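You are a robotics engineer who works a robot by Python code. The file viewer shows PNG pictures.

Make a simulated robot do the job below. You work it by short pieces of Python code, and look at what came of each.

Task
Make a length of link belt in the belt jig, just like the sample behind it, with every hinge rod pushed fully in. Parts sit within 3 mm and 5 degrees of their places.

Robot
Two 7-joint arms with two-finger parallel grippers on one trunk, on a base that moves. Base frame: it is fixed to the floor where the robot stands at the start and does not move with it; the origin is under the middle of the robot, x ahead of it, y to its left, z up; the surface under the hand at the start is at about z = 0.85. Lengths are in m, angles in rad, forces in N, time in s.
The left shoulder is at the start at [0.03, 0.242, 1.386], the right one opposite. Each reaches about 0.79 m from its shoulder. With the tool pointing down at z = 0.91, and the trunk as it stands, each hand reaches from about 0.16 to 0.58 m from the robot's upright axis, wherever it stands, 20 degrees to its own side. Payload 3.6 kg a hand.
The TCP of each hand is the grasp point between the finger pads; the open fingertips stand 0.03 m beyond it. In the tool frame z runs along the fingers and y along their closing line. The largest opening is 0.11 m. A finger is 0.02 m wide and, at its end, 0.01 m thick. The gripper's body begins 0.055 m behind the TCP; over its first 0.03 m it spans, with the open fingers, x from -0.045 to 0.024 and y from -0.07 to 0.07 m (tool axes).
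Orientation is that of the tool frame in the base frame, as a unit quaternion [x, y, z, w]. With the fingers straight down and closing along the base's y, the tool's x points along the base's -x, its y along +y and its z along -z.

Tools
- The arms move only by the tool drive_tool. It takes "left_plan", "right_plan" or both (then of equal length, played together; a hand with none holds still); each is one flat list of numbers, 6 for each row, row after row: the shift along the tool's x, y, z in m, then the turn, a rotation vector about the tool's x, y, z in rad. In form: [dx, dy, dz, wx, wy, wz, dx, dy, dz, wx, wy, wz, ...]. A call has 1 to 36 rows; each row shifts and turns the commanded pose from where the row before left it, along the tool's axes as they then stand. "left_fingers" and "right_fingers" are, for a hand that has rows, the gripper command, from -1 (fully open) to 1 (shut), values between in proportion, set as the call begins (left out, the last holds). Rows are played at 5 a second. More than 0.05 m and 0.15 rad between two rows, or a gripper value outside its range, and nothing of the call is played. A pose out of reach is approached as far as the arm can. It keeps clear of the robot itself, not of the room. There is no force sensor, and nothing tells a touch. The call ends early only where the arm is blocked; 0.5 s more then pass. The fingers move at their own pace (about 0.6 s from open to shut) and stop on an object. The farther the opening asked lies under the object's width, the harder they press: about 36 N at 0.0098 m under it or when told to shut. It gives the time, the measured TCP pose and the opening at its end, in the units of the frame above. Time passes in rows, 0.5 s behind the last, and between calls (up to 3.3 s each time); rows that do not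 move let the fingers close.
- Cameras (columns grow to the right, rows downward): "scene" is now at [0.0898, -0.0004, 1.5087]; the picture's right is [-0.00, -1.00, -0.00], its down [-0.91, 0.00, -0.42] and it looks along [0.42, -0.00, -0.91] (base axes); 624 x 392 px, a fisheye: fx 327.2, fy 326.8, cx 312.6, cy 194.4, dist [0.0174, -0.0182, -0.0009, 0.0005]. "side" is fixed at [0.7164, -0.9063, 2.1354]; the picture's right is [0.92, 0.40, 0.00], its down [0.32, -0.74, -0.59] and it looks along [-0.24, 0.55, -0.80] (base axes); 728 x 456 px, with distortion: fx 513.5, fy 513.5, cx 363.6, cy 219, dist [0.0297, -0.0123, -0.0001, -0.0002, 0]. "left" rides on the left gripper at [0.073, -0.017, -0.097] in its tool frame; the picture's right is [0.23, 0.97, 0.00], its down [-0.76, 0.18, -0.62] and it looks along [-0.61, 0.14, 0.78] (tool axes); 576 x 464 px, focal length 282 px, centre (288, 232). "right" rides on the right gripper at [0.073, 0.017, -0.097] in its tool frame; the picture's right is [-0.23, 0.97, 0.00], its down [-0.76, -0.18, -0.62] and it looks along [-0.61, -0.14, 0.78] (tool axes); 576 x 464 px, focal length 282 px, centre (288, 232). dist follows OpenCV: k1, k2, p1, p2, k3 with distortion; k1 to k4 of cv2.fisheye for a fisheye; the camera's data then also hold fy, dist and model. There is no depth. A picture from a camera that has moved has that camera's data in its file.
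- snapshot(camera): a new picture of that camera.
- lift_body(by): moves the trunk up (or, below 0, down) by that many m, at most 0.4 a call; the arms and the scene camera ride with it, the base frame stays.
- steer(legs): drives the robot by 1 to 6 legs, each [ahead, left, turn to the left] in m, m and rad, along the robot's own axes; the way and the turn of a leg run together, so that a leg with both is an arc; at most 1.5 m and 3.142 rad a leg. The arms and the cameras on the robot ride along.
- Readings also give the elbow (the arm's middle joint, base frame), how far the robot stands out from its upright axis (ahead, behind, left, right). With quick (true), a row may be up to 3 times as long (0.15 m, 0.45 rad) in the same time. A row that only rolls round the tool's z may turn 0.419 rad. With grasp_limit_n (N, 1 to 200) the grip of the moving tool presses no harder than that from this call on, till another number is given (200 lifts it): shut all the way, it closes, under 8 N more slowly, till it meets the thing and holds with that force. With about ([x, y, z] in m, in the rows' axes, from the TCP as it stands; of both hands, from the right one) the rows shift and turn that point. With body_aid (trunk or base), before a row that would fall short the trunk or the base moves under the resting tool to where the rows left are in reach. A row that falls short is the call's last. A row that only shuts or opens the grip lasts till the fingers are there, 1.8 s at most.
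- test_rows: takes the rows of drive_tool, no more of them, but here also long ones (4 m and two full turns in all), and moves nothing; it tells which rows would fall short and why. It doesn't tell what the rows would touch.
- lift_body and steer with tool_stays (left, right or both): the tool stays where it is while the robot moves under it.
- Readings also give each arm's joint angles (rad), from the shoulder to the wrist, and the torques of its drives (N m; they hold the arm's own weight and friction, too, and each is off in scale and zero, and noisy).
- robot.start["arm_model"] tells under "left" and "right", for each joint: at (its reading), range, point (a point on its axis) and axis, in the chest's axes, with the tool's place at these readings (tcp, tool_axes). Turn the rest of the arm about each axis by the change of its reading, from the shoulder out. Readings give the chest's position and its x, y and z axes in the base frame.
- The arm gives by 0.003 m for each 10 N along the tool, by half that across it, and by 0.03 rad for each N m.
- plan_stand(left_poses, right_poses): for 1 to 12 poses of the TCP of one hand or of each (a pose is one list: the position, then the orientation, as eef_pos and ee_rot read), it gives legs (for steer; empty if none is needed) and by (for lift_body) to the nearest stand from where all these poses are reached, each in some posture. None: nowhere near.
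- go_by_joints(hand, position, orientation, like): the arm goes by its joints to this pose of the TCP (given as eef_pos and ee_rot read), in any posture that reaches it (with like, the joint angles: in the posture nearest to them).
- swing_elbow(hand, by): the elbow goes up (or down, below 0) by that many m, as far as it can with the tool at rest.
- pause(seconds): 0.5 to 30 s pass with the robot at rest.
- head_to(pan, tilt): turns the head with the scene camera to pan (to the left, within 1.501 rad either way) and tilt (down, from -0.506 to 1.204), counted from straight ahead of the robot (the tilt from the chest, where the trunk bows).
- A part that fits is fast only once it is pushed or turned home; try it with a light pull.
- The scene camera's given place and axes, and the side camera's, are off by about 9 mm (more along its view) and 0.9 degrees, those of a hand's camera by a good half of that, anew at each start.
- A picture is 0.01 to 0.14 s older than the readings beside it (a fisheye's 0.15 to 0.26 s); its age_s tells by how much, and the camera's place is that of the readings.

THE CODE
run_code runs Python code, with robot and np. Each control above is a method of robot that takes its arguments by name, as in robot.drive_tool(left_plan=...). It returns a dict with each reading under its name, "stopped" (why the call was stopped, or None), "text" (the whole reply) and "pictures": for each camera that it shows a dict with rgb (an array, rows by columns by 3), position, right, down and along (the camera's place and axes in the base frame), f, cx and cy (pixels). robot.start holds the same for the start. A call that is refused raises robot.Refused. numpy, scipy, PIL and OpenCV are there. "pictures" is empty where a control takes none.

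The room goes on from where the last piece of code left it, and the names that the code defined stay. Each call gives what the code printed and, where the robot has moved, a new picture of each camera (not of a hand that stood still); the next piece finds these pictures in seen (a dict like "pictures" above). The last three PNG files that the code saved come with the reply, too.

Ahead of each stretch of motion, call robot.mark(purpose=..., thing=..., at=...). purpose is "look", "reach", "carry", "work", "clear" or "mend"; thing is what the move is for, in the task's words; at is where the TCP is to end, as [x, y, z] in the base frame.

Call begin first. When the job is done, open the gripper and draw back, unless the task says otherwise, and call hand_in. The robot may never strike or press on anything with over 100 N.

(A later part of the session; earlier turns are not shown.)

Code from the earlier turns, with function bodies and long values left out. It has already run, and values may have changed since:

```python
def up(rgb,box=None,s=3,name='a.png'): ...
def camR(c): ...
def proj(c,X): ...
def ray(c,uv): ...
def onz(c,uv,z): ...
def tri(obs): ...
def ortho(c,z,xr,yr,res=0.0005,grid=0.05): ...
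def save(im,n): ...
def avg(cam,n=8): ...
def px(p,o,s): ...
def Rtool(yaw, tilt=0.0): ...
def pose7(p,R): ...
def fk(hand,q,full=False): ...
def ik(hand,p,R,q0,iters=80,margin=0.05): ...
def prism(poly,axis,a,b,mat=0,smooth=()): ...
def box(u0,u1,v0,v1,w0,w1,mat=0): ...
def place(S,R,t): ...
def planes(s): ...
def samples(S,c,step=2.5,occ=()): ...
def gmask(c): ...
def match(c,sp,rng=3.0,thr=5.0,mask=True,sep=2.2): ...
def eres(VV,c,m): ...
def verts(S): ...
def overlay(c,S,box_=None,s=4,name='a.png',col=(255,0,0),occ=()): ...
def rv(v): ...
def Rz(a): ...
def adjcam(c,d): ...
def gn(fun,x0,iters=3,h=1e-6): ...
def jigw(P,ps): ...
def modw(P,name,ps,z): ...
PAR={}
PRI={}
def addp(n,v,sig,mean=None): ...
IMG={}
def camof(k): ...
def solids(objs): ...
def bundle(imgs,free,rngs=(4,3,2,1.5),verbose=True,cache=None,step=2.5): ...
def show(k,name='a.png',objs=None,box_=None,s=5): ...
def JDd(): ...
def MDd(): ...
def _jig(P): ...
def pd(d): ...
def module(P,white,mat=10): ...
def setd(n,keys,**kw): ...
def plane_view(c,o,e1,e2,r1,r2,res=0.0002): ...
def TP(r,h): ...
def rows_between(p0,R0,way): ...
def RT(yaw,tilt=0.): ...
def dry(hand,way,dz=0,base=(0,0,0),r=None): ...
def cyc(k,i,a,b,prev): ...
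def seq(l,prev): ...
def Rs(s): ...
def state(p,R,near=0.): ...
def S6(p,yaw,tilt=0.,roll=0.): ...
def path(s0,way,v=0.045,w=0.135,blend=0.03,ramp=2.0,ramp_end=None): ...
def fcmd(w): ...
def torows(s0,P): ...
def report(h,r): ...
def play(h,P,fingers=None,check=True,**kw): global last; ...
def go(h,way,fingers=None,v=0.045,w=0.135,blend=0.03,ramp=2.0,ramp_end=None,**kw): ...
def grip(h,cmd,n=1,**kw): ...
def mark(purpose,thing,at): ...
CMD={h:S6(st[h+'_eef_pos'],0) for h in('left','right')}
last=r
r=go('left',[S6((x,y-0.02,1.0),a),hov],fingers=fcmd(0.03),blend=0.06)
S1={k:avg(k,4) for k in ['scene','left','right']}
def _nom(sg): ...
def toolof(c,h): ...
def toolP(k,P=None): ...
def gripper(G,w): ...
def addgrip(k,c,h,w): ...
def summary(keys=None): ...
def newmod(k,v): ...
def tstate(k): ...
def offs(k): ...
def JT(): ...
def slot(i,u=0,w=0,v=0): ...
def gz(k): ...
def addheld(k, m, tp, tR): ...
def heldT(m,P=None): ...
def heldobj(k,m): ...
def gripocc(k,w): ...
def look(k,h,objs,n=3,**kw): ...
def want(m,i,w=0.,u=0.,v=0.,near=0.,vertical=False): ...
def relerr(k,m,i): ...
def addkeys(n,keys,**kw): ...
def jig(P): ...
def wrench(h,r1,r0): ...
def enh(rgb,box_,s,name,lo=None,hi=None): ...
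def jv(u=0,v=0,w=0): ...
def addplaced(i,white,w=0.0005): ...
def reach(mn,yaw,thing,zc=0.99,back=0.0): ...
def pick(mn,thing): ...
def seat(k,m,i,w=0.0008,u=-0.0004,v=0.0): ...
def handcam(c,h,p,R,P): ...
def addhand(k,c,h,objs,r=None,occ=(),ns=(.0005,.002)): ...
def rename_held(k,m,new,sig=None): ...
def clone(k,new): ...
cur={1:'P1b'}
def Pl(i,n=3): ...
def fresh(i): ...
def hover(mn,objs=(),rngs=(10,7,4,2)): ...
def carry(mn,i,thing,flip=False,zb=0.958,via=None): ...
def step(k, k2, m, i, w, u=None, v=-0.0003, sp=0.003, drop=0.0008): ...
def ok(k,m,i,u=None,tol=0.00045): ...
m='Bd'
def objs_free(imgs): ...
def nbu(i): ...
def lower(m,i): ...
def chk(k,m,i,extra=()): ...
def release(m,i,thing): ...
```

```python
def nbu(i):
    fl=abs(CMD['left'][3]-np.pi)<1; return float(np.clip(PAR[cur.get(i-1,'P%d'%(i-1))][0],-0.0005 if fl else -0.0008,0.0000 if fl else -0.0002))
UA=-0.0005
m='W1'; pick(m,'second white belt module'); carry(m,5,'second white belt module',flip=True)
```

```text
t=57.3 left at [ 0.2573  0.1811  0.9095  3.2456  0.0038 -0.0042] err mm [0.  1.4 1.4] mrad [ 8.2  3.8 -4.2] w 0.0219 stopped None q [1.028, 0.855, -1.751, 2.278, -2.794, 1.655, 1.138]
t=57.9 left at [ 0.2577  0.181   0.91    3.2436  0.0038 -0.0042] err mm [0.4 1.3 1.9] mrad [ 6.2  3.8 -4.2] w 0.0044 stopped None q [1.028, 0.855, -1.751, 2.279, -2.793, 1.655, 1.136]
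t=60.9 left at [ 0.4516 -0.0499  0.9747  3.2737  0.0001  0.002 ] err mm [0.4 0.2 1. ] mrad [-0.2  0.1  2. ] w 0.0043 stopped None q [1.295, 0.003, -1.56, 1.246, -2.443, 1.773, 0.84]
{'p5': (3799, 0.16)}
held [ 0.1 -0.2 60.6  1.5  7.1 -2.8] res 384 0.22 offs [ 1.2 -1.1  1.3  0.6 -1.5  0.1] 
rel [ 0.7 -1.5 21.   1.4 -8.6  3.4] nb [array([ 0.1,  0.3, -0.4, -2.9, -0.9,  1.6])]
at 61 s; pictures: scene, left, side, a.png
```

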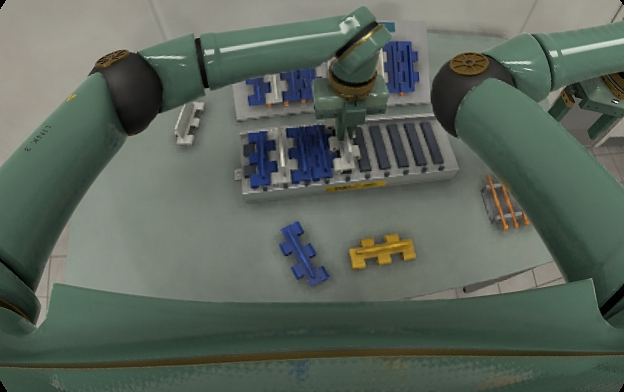

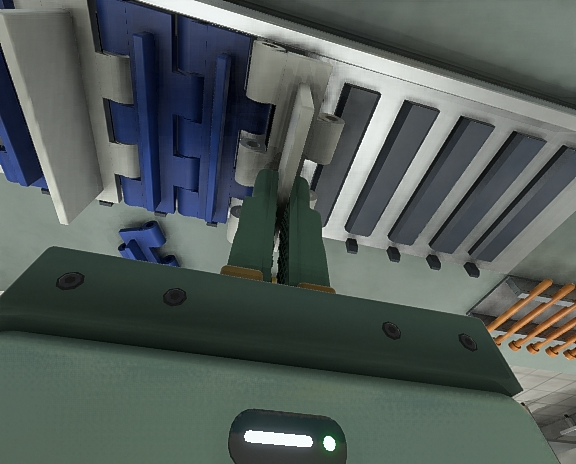

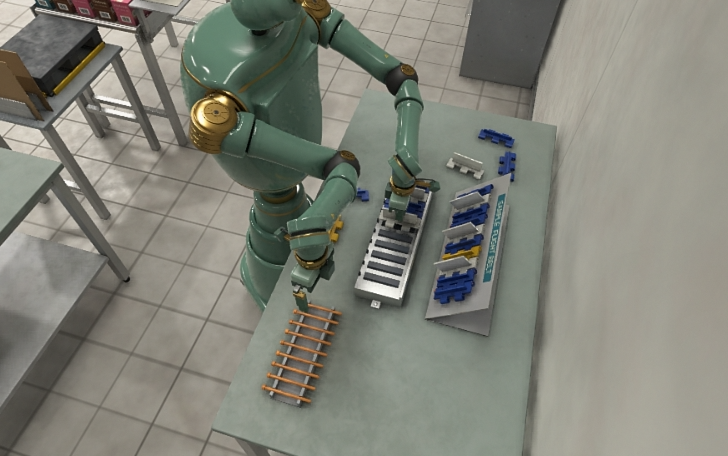

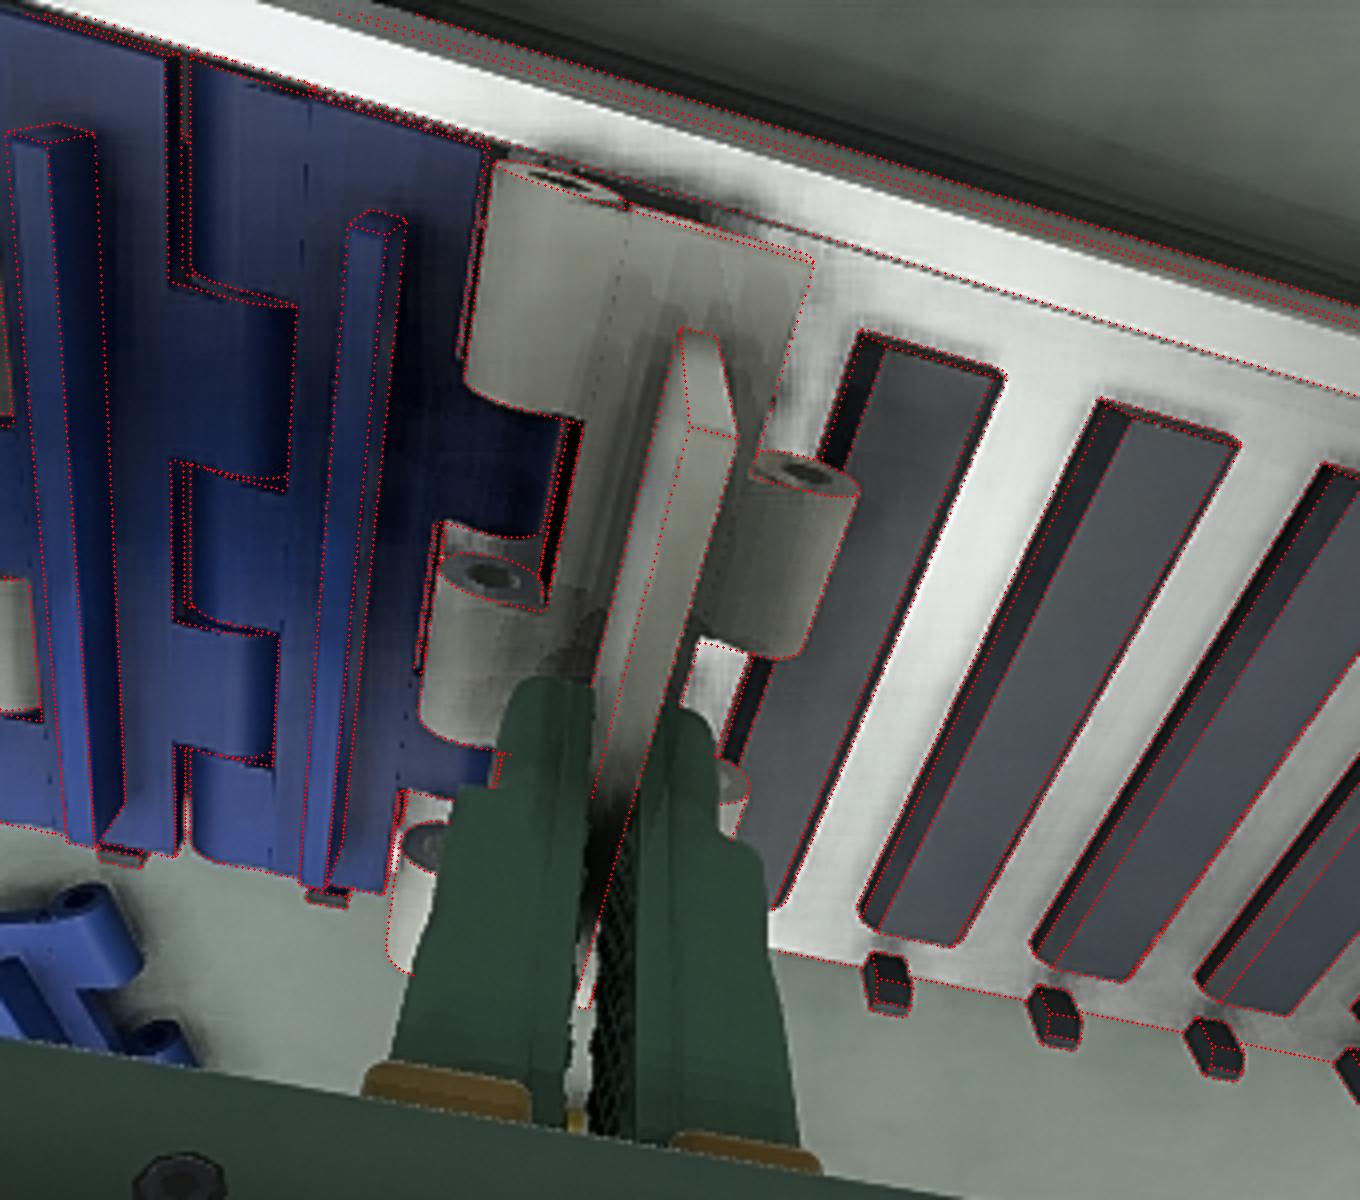

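```python
def nbu(i):
    fl=abs(CMD['left'][3]-np.pi)<1; return float(np.clip(PAR[cur.get(i-1,'P%d'%(i-1))][0]-0.0002,-0.0005 if fl else -0.0008,-0.0001 if fl else -0.0002))
lower(m,5)
```

```text
corr [-0.6  1.1 -3.8  0.   6.   0. ]
t=61.7 left at [ 0.4515 -0.0486  0.9707  3.2737  0.0021  0.0019] err mm [0.9 0.4 0.8] mrad [-0.2 -3.9  1.9] w 0.0043 stopped None q [1.286, 0.007, -1.564, 1.244, -2.445, 1.765, 0.84]
{'p5b': (3826, 0.17)}
held [ 0.1 -0.2 60.6  1.6  7.2 -2.9] res 383 0.23 offs [ 1.5 -0.8  0.7  0.8 -7.3  0.3] 
rel [ 0.6 -0.  16.6  1.3 -8.5  3.7] nb [array([-0. ,  0.3, -0.6, -3.6, -0.1,  0.4])]
force [ 0.4 -0.3 -0.8]
corr [-0.4 -0.3  0.1  0.   6.   0. ]
t=62.1 left at [ 0.4512 -0.0484  0.9709  3.2737  0.0101  0.0013] err mm [1.  0.9 0.9] mrad [-0.2 -1.9  1.3] w 0.0043 stopped None q [1.286, 0.003, -1.562, 1.236, -2.438, 1.768, 0.833]
{'p5c': (3811, 0.17)}
held [ 0.  -0.2 60.6  1.7  7.2 -2.8] res 379 0.22 offs [ 1.7 -0.2  0.7  1.8 -4.2 -1.1] 
rel [-0.2  0.3 16.7  2.8  0.5  4.6] nb [array([ 0.1,  0.2, -0.3, -2.8, -1.2,  2. ])]
force [ 0.9 -0.3 -2.1]
corr [  0.1  -0.6 -16.6  -3.2   0.    0. ]
t=63.7 left at [ 0.4506 -0.0487  0.9552  3.2757  0.006  -0.0004] err mm [0.3 1.2 1.8] mrad [ 5.  -6.  -0.4] w 0.0043 stopped None q [1.26, -0.007, -1.571, 1.206, -2.449, 1.737, 0.834]
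{'q5': (3996, 0.18)}
held [ 0.  -0.2 60.6  1.8  7.3 -2.8] res 341 0.25 offs [ 1.4 -0.4  2.   4.8 -6.5 -1.6] 
rel [-0.3 -0.5  1.5  3.4 -1.8  4.4] nb [array([ 0.1,  0.3, -0.3, -3.4, -1.4,  1.3])]
force [0.9 1.2 1.9]
at 64 s; pictures: scene, left, side, a.png
```

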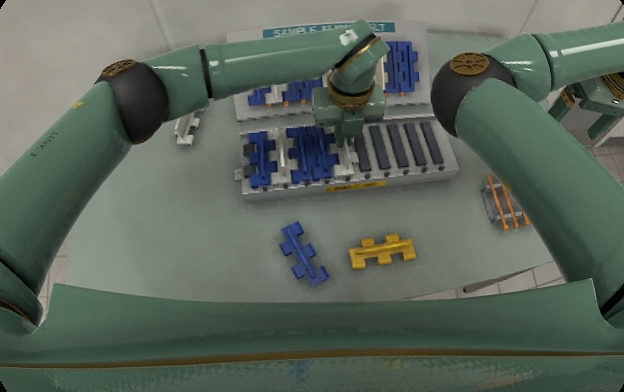

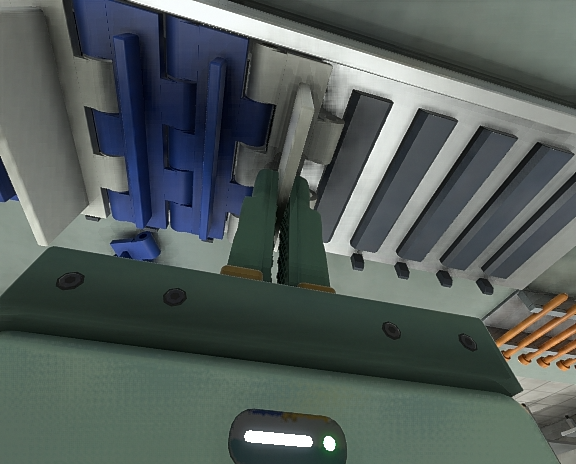

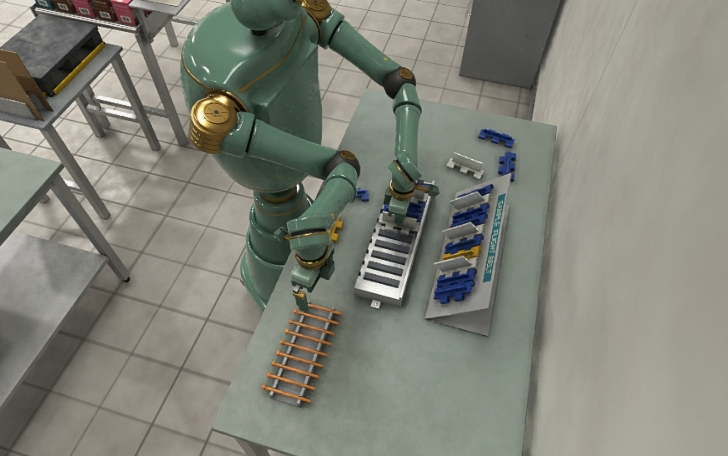

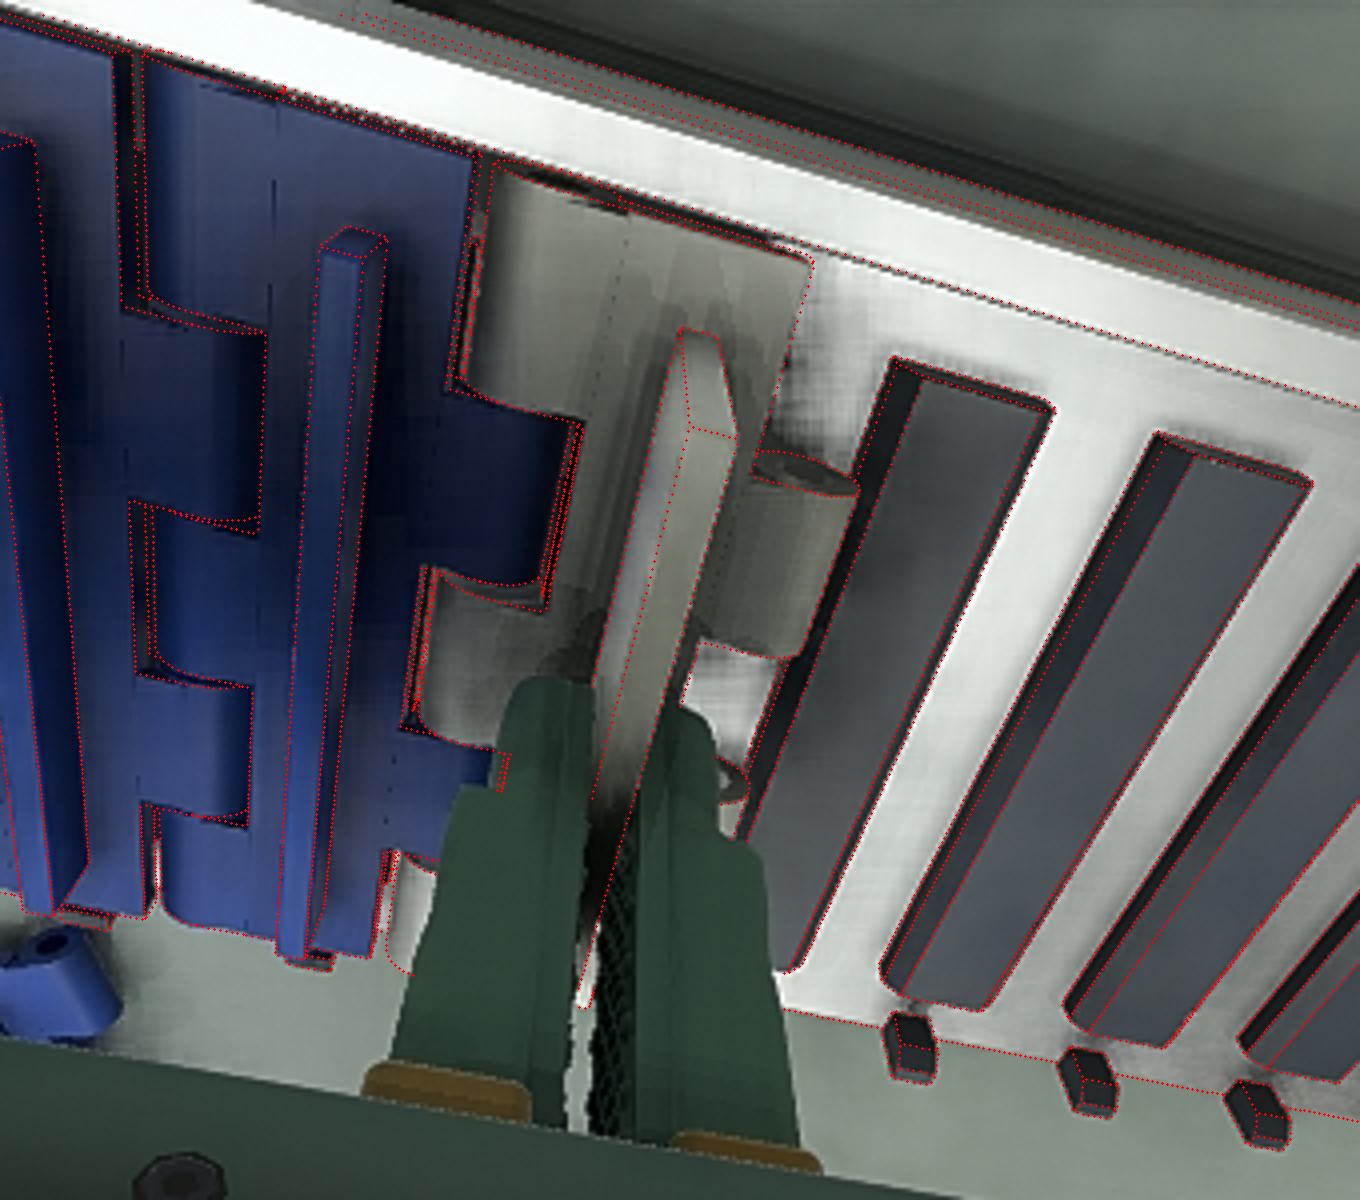

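```python
release(m,5,'second white belt module')
reach('Ba',208,'fourth blue belt module',zc=1.005); hover('Ba')
```

```text
t=64.3 left at [ 0.4508 -0.0495  0.9549  3.2757  0.0081  0.0015] err mm [0.5 0.4 1.5] mrad [ 5.  -3.9  1.5] w 0.0223 stopped None q [1.258, -0.005, -1.573, 1.208, -2.449, 1.737, 0.836]
{'e5': (3992, 0.19)}
placed [-0.2 -0.1  0.6  2.3 -3.1 -0.1] nb [-0.   0.2 -0.1 -0.9 -1.1  0.8]
t=66.6 left at [ 0.2541  0.0266  0.9273  3.6388  0.001  -0.0044] err mm [-1.6 -0.5  1.1] mrad [-0.   1.  -4.4] w 0.0223 stopped None q [1.222, 0.284, -1.876, 2.073, -2.641, 1.709, 1.871]
{'h_Ba': (504, 0.32)}
moved mm [-1.1535 -1.2927 -4.443 ] offs [-1.9254 -2.7752  0.7032  0.6888  1.126  -4.5318]
at 67 s; pictures: scene, left, side, b.png, a.png
```

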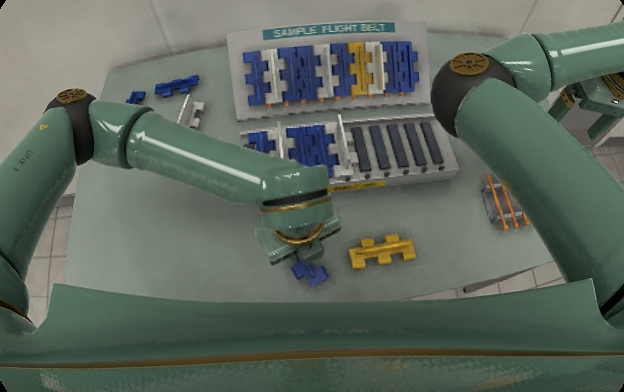

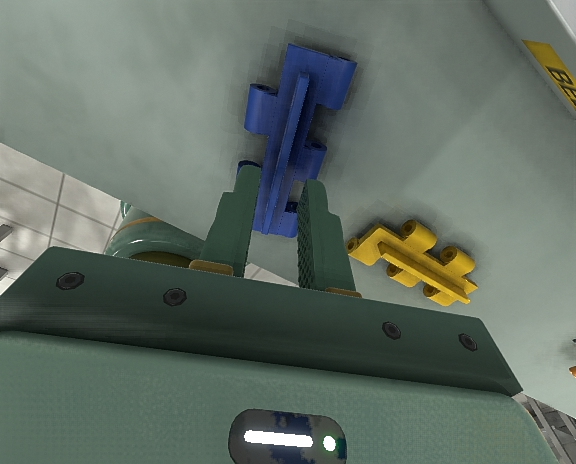

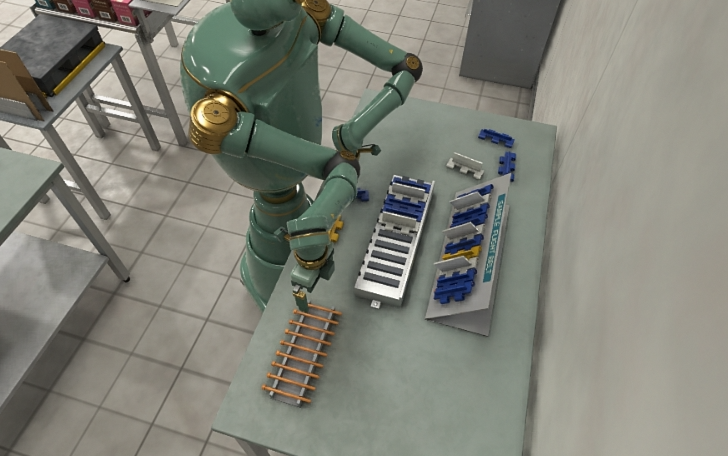

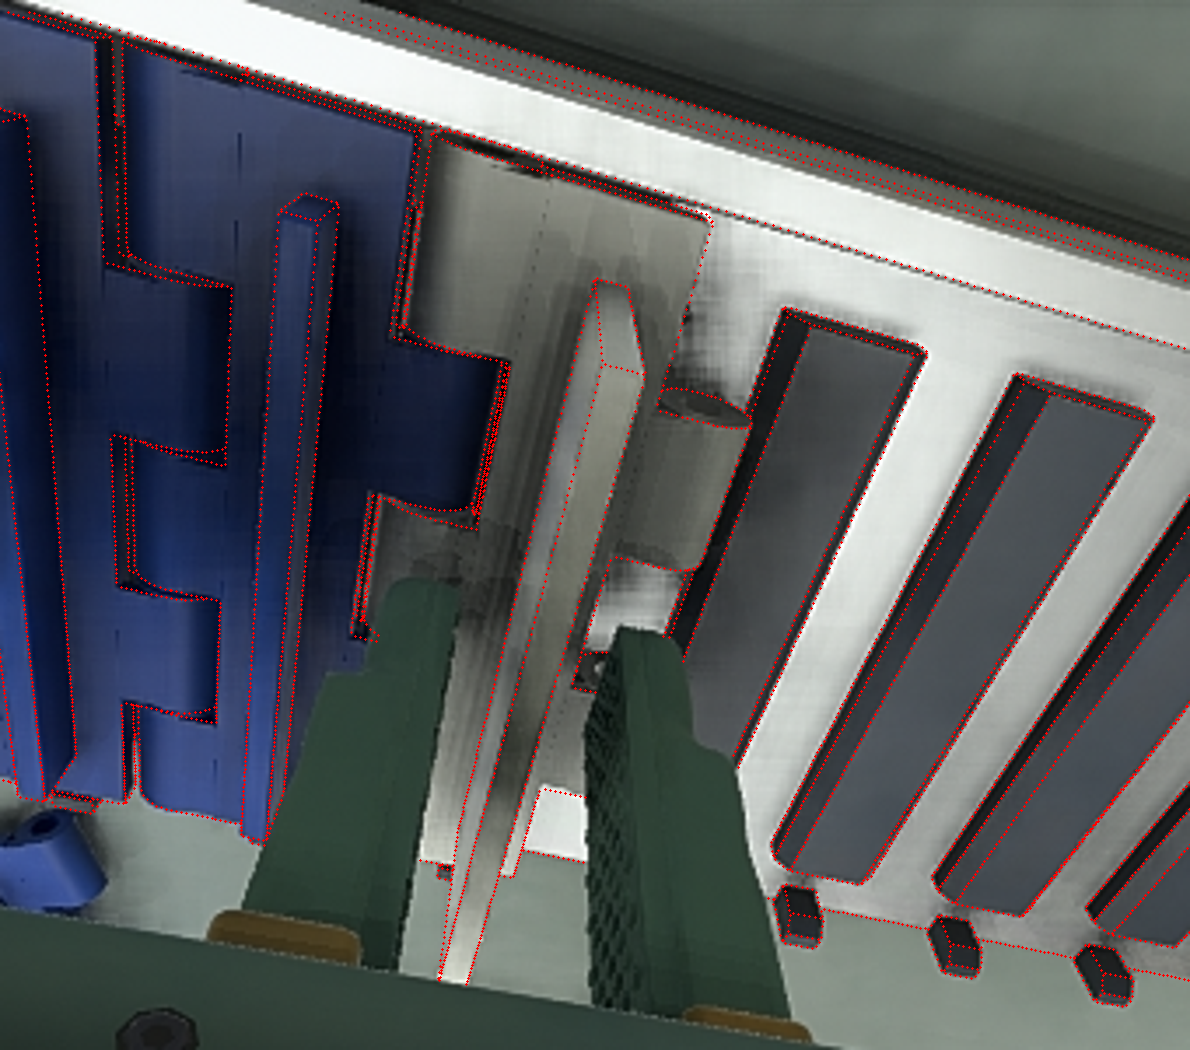

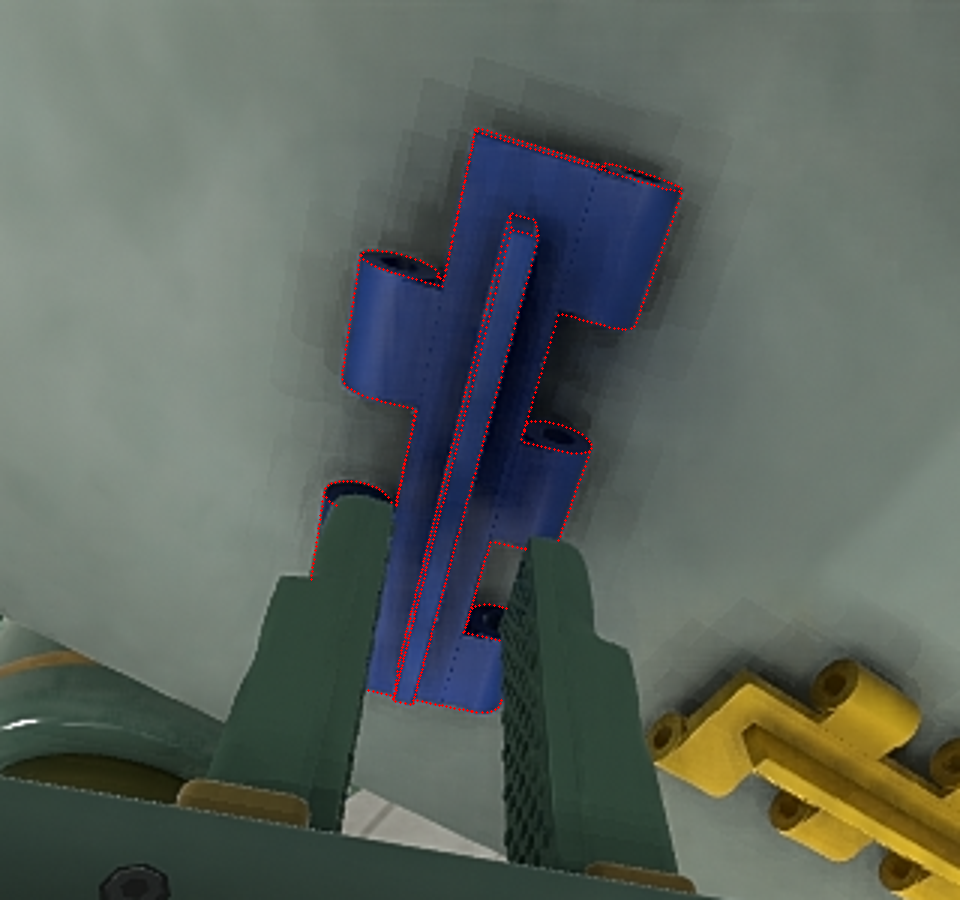

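```python
m='Ba'; pick(m,'fourth blue belt module'); carry(m,6,'fourth blue belt module',flip=False,zb=0.962)
```

```text
t=67.6 left at [ 0.2565  0.0281  0.8968  3.6388  0.0029 -0.0049] err mm [0.4 0.1 1.2] mrad [ 4.4  2.9 -4.9] w 0.0223 stopped None q [1.166, 0.281, -1.904, 2.0, -2.674, 1.651, 1.857]
t=68.4 left at [ 0.2561  0.0279  0.8969  3.6388  0.0029 -0.0049] err mm [-0.  -0.1  1.3] mrad [ 4.4  2.9 -4.9] w 0.0039 stopped None q [1.166, 0.281, -1.904, 2.0, -2.676, 1.653, 1.857]
t=75.2 left at [ 0.457  -0.0864  0.9607  0.1381  0.0063  0.0036] err mm [ 0.8  1.5 -0.5] mrad [5.8 6.3 3.6] w 0.0039 stopped None q [1.559, -0.216, -2.063, 1.038, -1.761, 1.328, -2.145]
{'p6': (3949, 0.17)}
held [-0.1 -0.2 48.4  2.6  3.4 -1.4] res 368 0.21 offs [-0.2 -0.5 -0.4  5.9  6.4  2.5] 
rel [-0.4 -1.  19.1 -0.1 -3.   7.3] nb [array([-0.4, -0.1, -0.2,  0. , -0.9,  3.4])]
at 75 s; pictures: scene, left, side, a.png
```

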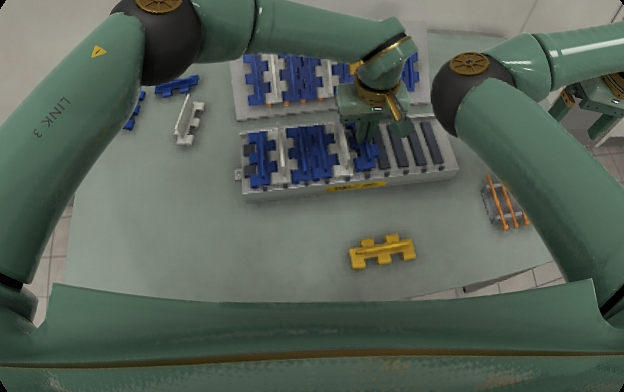

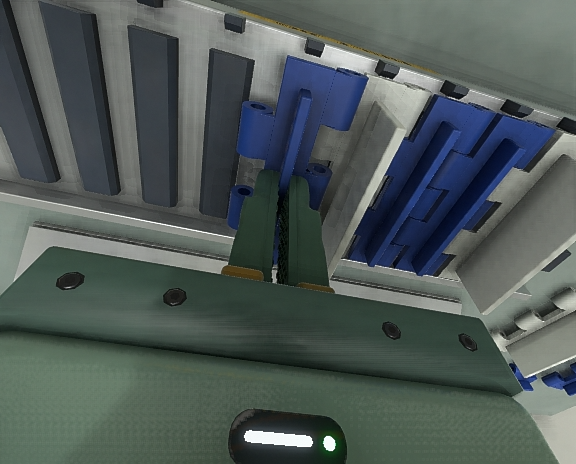

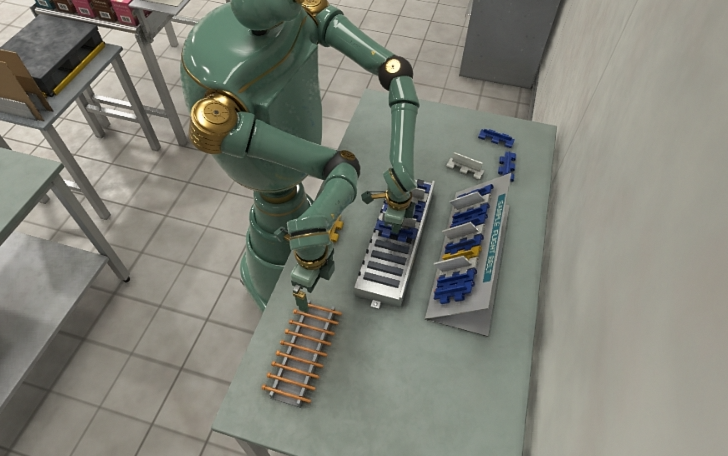

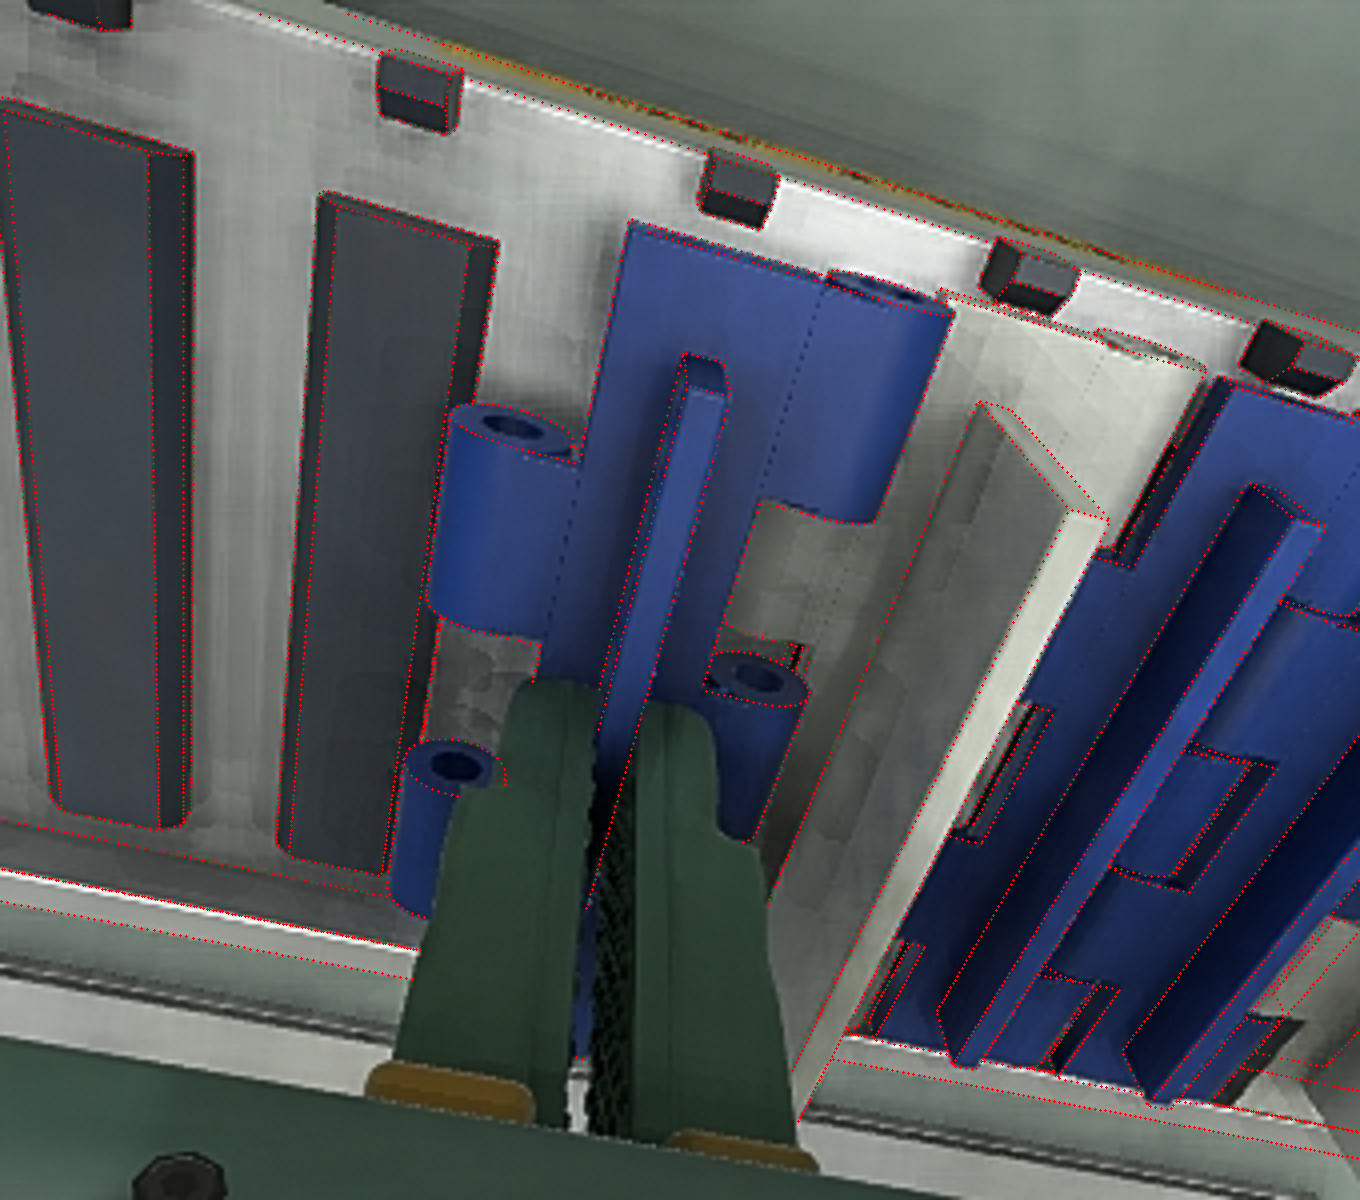

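```python
lower(m,6); release(m,6,'fourth blue belt module')
print(last['text'])
print(onz(S1['side'],[(63,167),(0,150),(0,210),(100,78),(120,48)],0.85))
```

```text
corr [-0.3  0.7 -1.9 -5.1  0.   0. ]
t=75.6 left at [ 0.4569 -0.0868  0.9594  0.1281 -0.0037  0.0042] err mm [0.9 0.4 0.1] mrad [ 0.9 -3.7  4.2] w 0.0039 stopped None q [1.553, -0.22, -2.063, 1.021, -1.751, 1.337, -2.175]
{'p6b': (3956, 0.17)}
held [-0.1 -0.2 48.4  2.7  3.4 -1.5] res 368 0.22 offs [ 0.9 -1.1  0.9  2.3 -3.4  4.1] 
rel [ 0.  -1.  18.4  1.4  6.7 -1.3] nb [array([-0.4, -0.2, -0.2, -0.1, -1.5,  2.6])]
force [ 0.6 -0.2 -1.4]
corr [-0.9  0.5 -1.7  0.   4.7  0. ]
t=76.5 left at [ 0.4565 -0.087   0.9578  0.1281  0.0023  0.0039] err mm [ 1.5 -0.3  0.2] mrad [ 0.9 -2.5  3.9] w 0.0039 stopped None q [1.553, -0.216, -2.066, 1.035, -1.761, 1.325, -2.154]
{'p6c': (3972, 0.17)}
held [-0.1 -0.2 48.4  2.9  3.6 -1.4] res 363 0.26 offs [ 0.8 -1.2  0.2  2.3  0.6  3. ] 
rel [-0.5 -0.5 16.1  0.1 -1.7 -1.4] nb [array([-0.4, -0.2, -0.1,  0. , -1.6,  3. ])]
force [ 0.1 -0.  -1. ]
corr [ -0.1   0.2 -16.    0.    0.    0. ]
t=78.1 left at [ 0.4568 -0.0854  0.9417  0.1281  0.0023  0.0039] err mm [1.8 1.  0.1] mrad [ 0.9 -2.5  3.9] w 0.0039 stopped None q [1.515, -0.229, -2.08, 0.991, -1.766, 1.306, -2.168]
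{'q6': (4006, 0.19)}
held [-0.1 -0.2 48.4  3.   3.7 -1.4] res 362 0.32 offs [ 1.9 -0.7  0.4  2.2  0.3  4. ] 
rel [ 0.6  0.2  0.3  0.9 -1.4 -1.4] nb [array([-0.3, -0. ,  0.3,  1.2, -2.8,  2.2])]
force [-0.2 -0.   0.3]
t=78.7 left at [ 0.4573 -0.0856  0.9422  0.1281  0.0023  0.0039] err mm [2.3 0.8 0.6] mrad [ 0.9 -2.5  3.9] w 0.0216 stopped None q [1.515, -0.229, -2.079, 0.988, -1.765, 1.307, -2.171]
{'e6': (3995, 0.21)}
placed [ 0.5  0.  -0.2 -2.9  2.  -3.3] nb [-0.3 -0.   0.4  1.8 -2.6  2.8]
time: 78.7
left_eef_pos: [0.4573, -0.0856, 0.9422]
left_ee_rot: [-0.064, 0.998, 0.002, 0.001]
left_width: 0.0216
left_joint angles: [1.515, -0.229, -2.079, 0.988, -1.765, 1.307, -2.171]
left_joint torques: [16.08, -1.42, 5.67, -0.03, -0.11, 0.03, 0.25]
left_elbow: [0.3356, 0.1444, 1.2584]
right_eef_pos: [0.3826, -0.4221, 1.1195]
right_ee_rot: [0.0, 1.0, 0.0, 0.0]
right_width: 0.11
right_joint angles: [1.239, -0.351, 1.121, 1.951, 0.752, 2.609, 0.607]
right_joint torques: [12.93, -0.02, -6.38, 2.12, -0.26, 0.15, 0.09]
right_elbow: [0.3259, -0.1582, 1.2016]
left joints allow a turn about the tool's z of: [0.698, -5.411]
trunk travel left (down, up): [-0.42, 0.343]
robot x, y, heading: [-0.0034, 0.0015, 0.0]
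stands out: [0.516, 0.278, 0.306, 0.492]
chest position: [0.0231, -0.0007, 1.3062]
chest axes: [[0.9981, 0.0, -0.0619], [0.0, 1.0, 0.0001], [0.0619, -0.0001, 0.9981]]
head pan, tilt: [-0.005, 1.133]
[[-0.6663 -0.2366  0.85  ]
 [-0.9154 -0.2608  0.85  ]
 [-0.7149 -0.4546  0.85  ]
 [-0.8655  0.1803  0.85  ]
 [-0.9196  0.3646  0.85  ]]
at 79 s; pictures: scene, left, side, a.png, b.png
```

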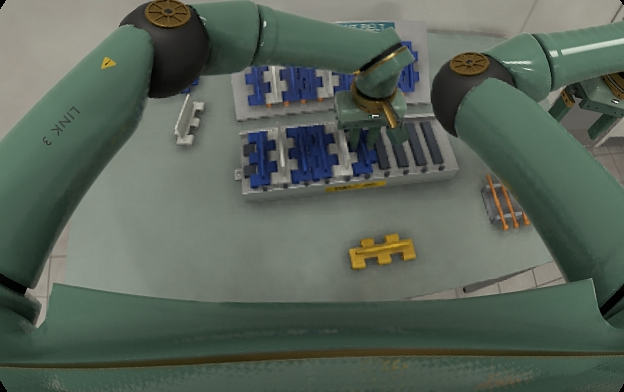

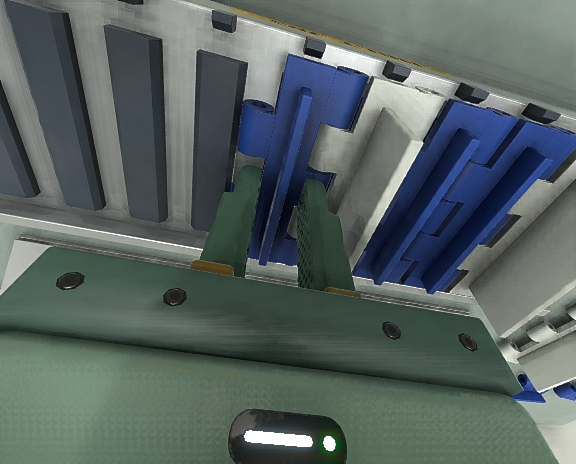

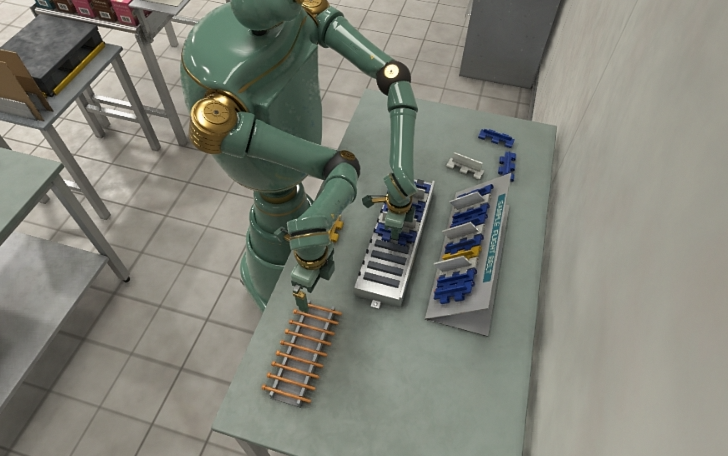

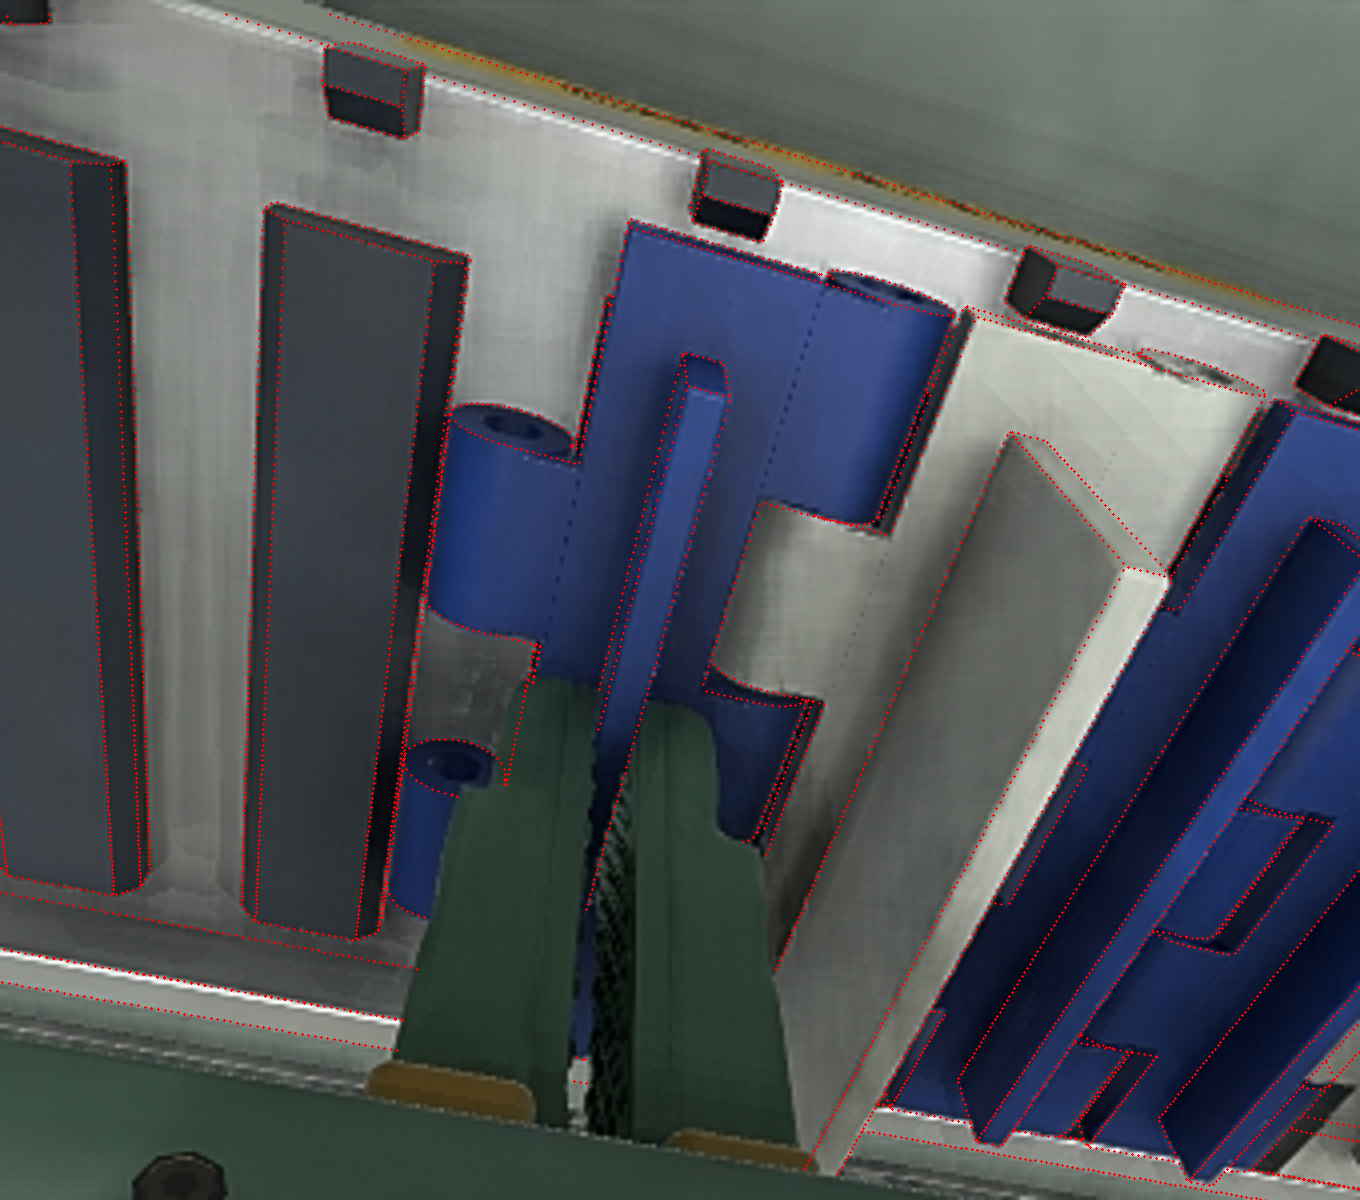

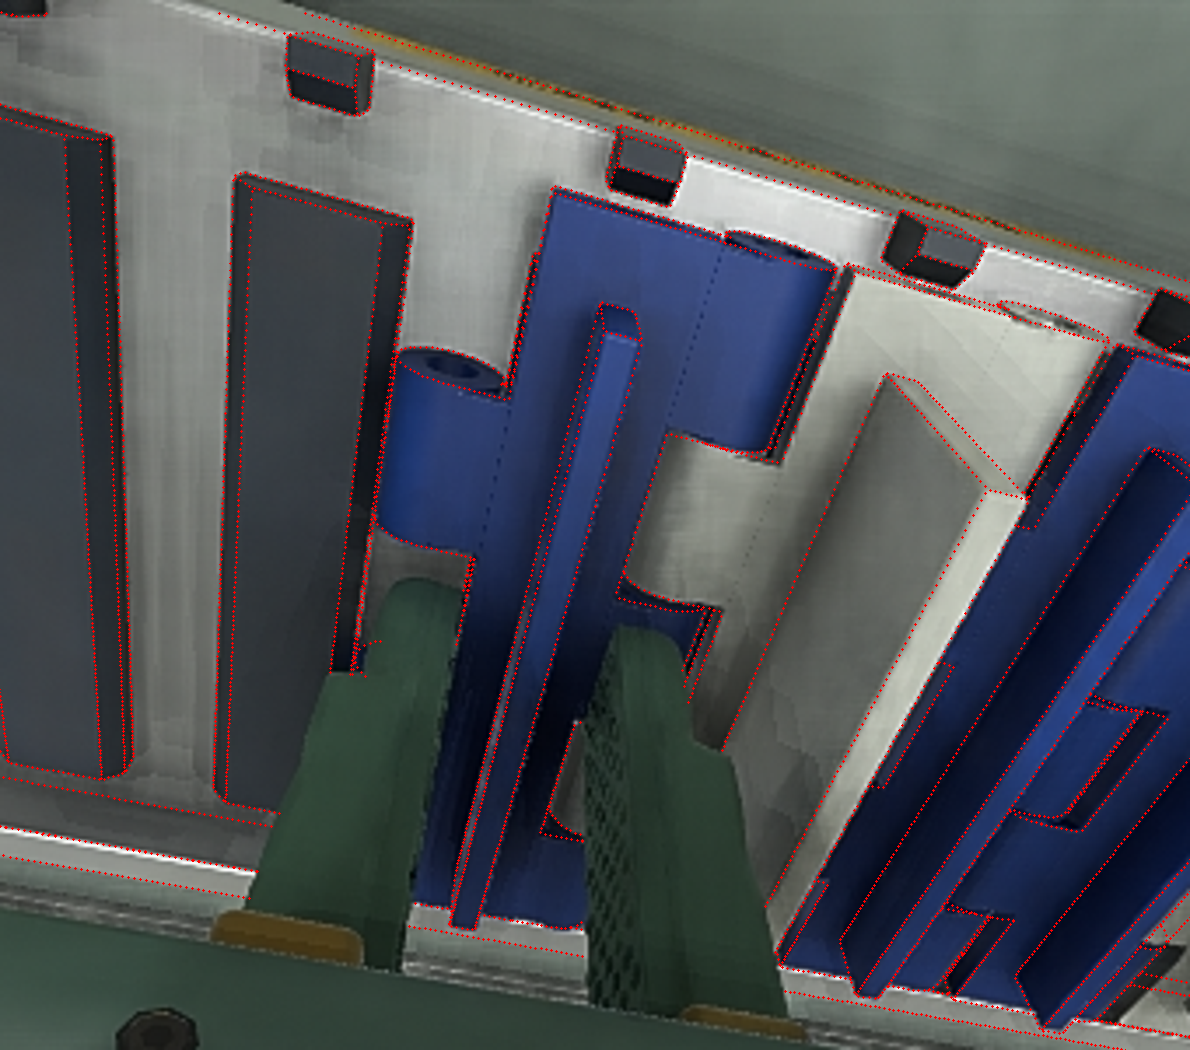

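```python
x,y,a=PAR['Y']; top=S6((x,y,0.975),a); u=CMD['left'].copy(); u[2]=1.005; u[4:]=0
mark('reach','yellow belt module',S6((x,y,0.926),a))
go('left',[u,top],blend=0.02)
r=robot.steer(legs=[[0,0,-0.785]],tool_stays='left'); print(r['text']); last=r
```

```text
Traceback (most recent call last):
  File "code50", line 4, in <module>
    go('left',[u,top],blend=0.02)
    ~~^^^^^^^^^^^^^^^^^^^^^^^^^^^
RuntimeError: left hand would fall short: row 6, 7, 8, 9, 10, 11, 12, 13 (row 6: the arm would meet the other arm; short by 0.014 m and 0.122 rad; the last pose is in reach with the trunk moved by 0.05 m; with body_aid the robot looks for a place from which the rows are in reach)
at 79 s; pictures: scene, side
```

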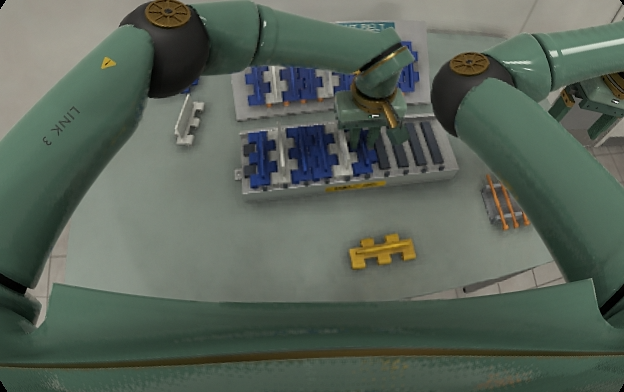

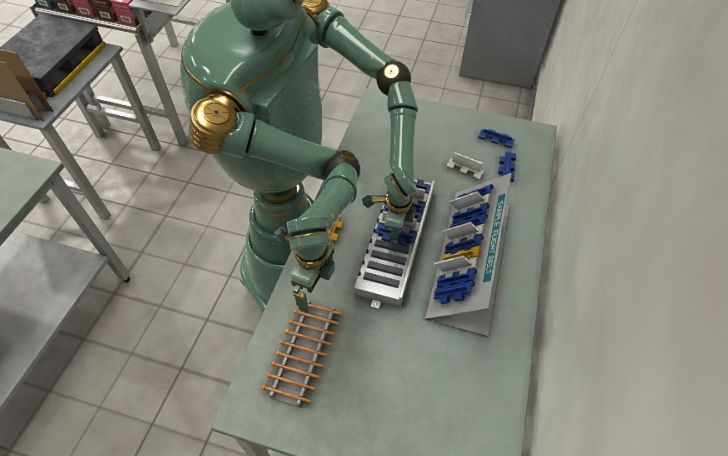

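```python
u=CMD['left'].copy(); u[2]=1.0; u[4:]=0
mark('clear','fourth blue belt module',u)
go('left',[u],ramp=1.5)
mark('reach','yellow belt module',S6((x,y,0.926),a))
r=robot.steer(legs=[[0,0,-0.785]],tool_stays='left'); print(r['text']); last=r
```

```text
t=79.7 left at [ 0.4553 -0.085   0.9994  0.1281  0.0023  0.0039] err mm [ 0.3  1.4 -0.6] mrad [0.9 2.3 3.9] w 0.0216 stopped None q [1.651, -0.183, -2.033, 1.126, -1.735, 1.375, -2.145]
time: 86.5
left_eef_pos: [0.4564, -0.0835, 1.0002]
left_ee_rot: [-0.063, 0.998, -0.001, 0.002]
left_width: 0.0216
left_joint angles: [1.862, 0.915, -2.265, 2.063, -2.039, 1.237, -1.443]
left_joint torques: [11.97, -1.01, 6.29, 1.2, -0.09, -0.06, 0.17]
left_elbow: [0.5133, 0.162, 1.3373]
right_eef_pos: [-0.0262, -0.5695, 1.1186]
right_ee_rot: [0.382, 0.924, 0.0, 0.001]
right_width: 0.11
right_joint angles: [1.239, -0.351, 1.121, 1.951, 0.752, 2.609, 0.607]
right_joint torques: [12.69, -0.4, -6.66, 1.92, -0.23, 0.14, 0.16]
right_elbow: [0.1188, -0.3422, 1.2029]
trunk travel left (down, up): [-0.42, 0.343]
robot x, y, heading: [0.0029, -0.0007, -0.782]
stands out: [0.441, 0.319, 0.551, 0.492]
chest position: [0.0158, -0.0164, 1.3069]
chest axes: [[0.7078, -0.7038, -0.0618], [0.7051, 0.7091, 0.0], [0.0439, -0.0436, 0.9981]]
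head pan, tilt: [-0.005, 1.133]
at 87 s; pictures: scene, right, left, side
```

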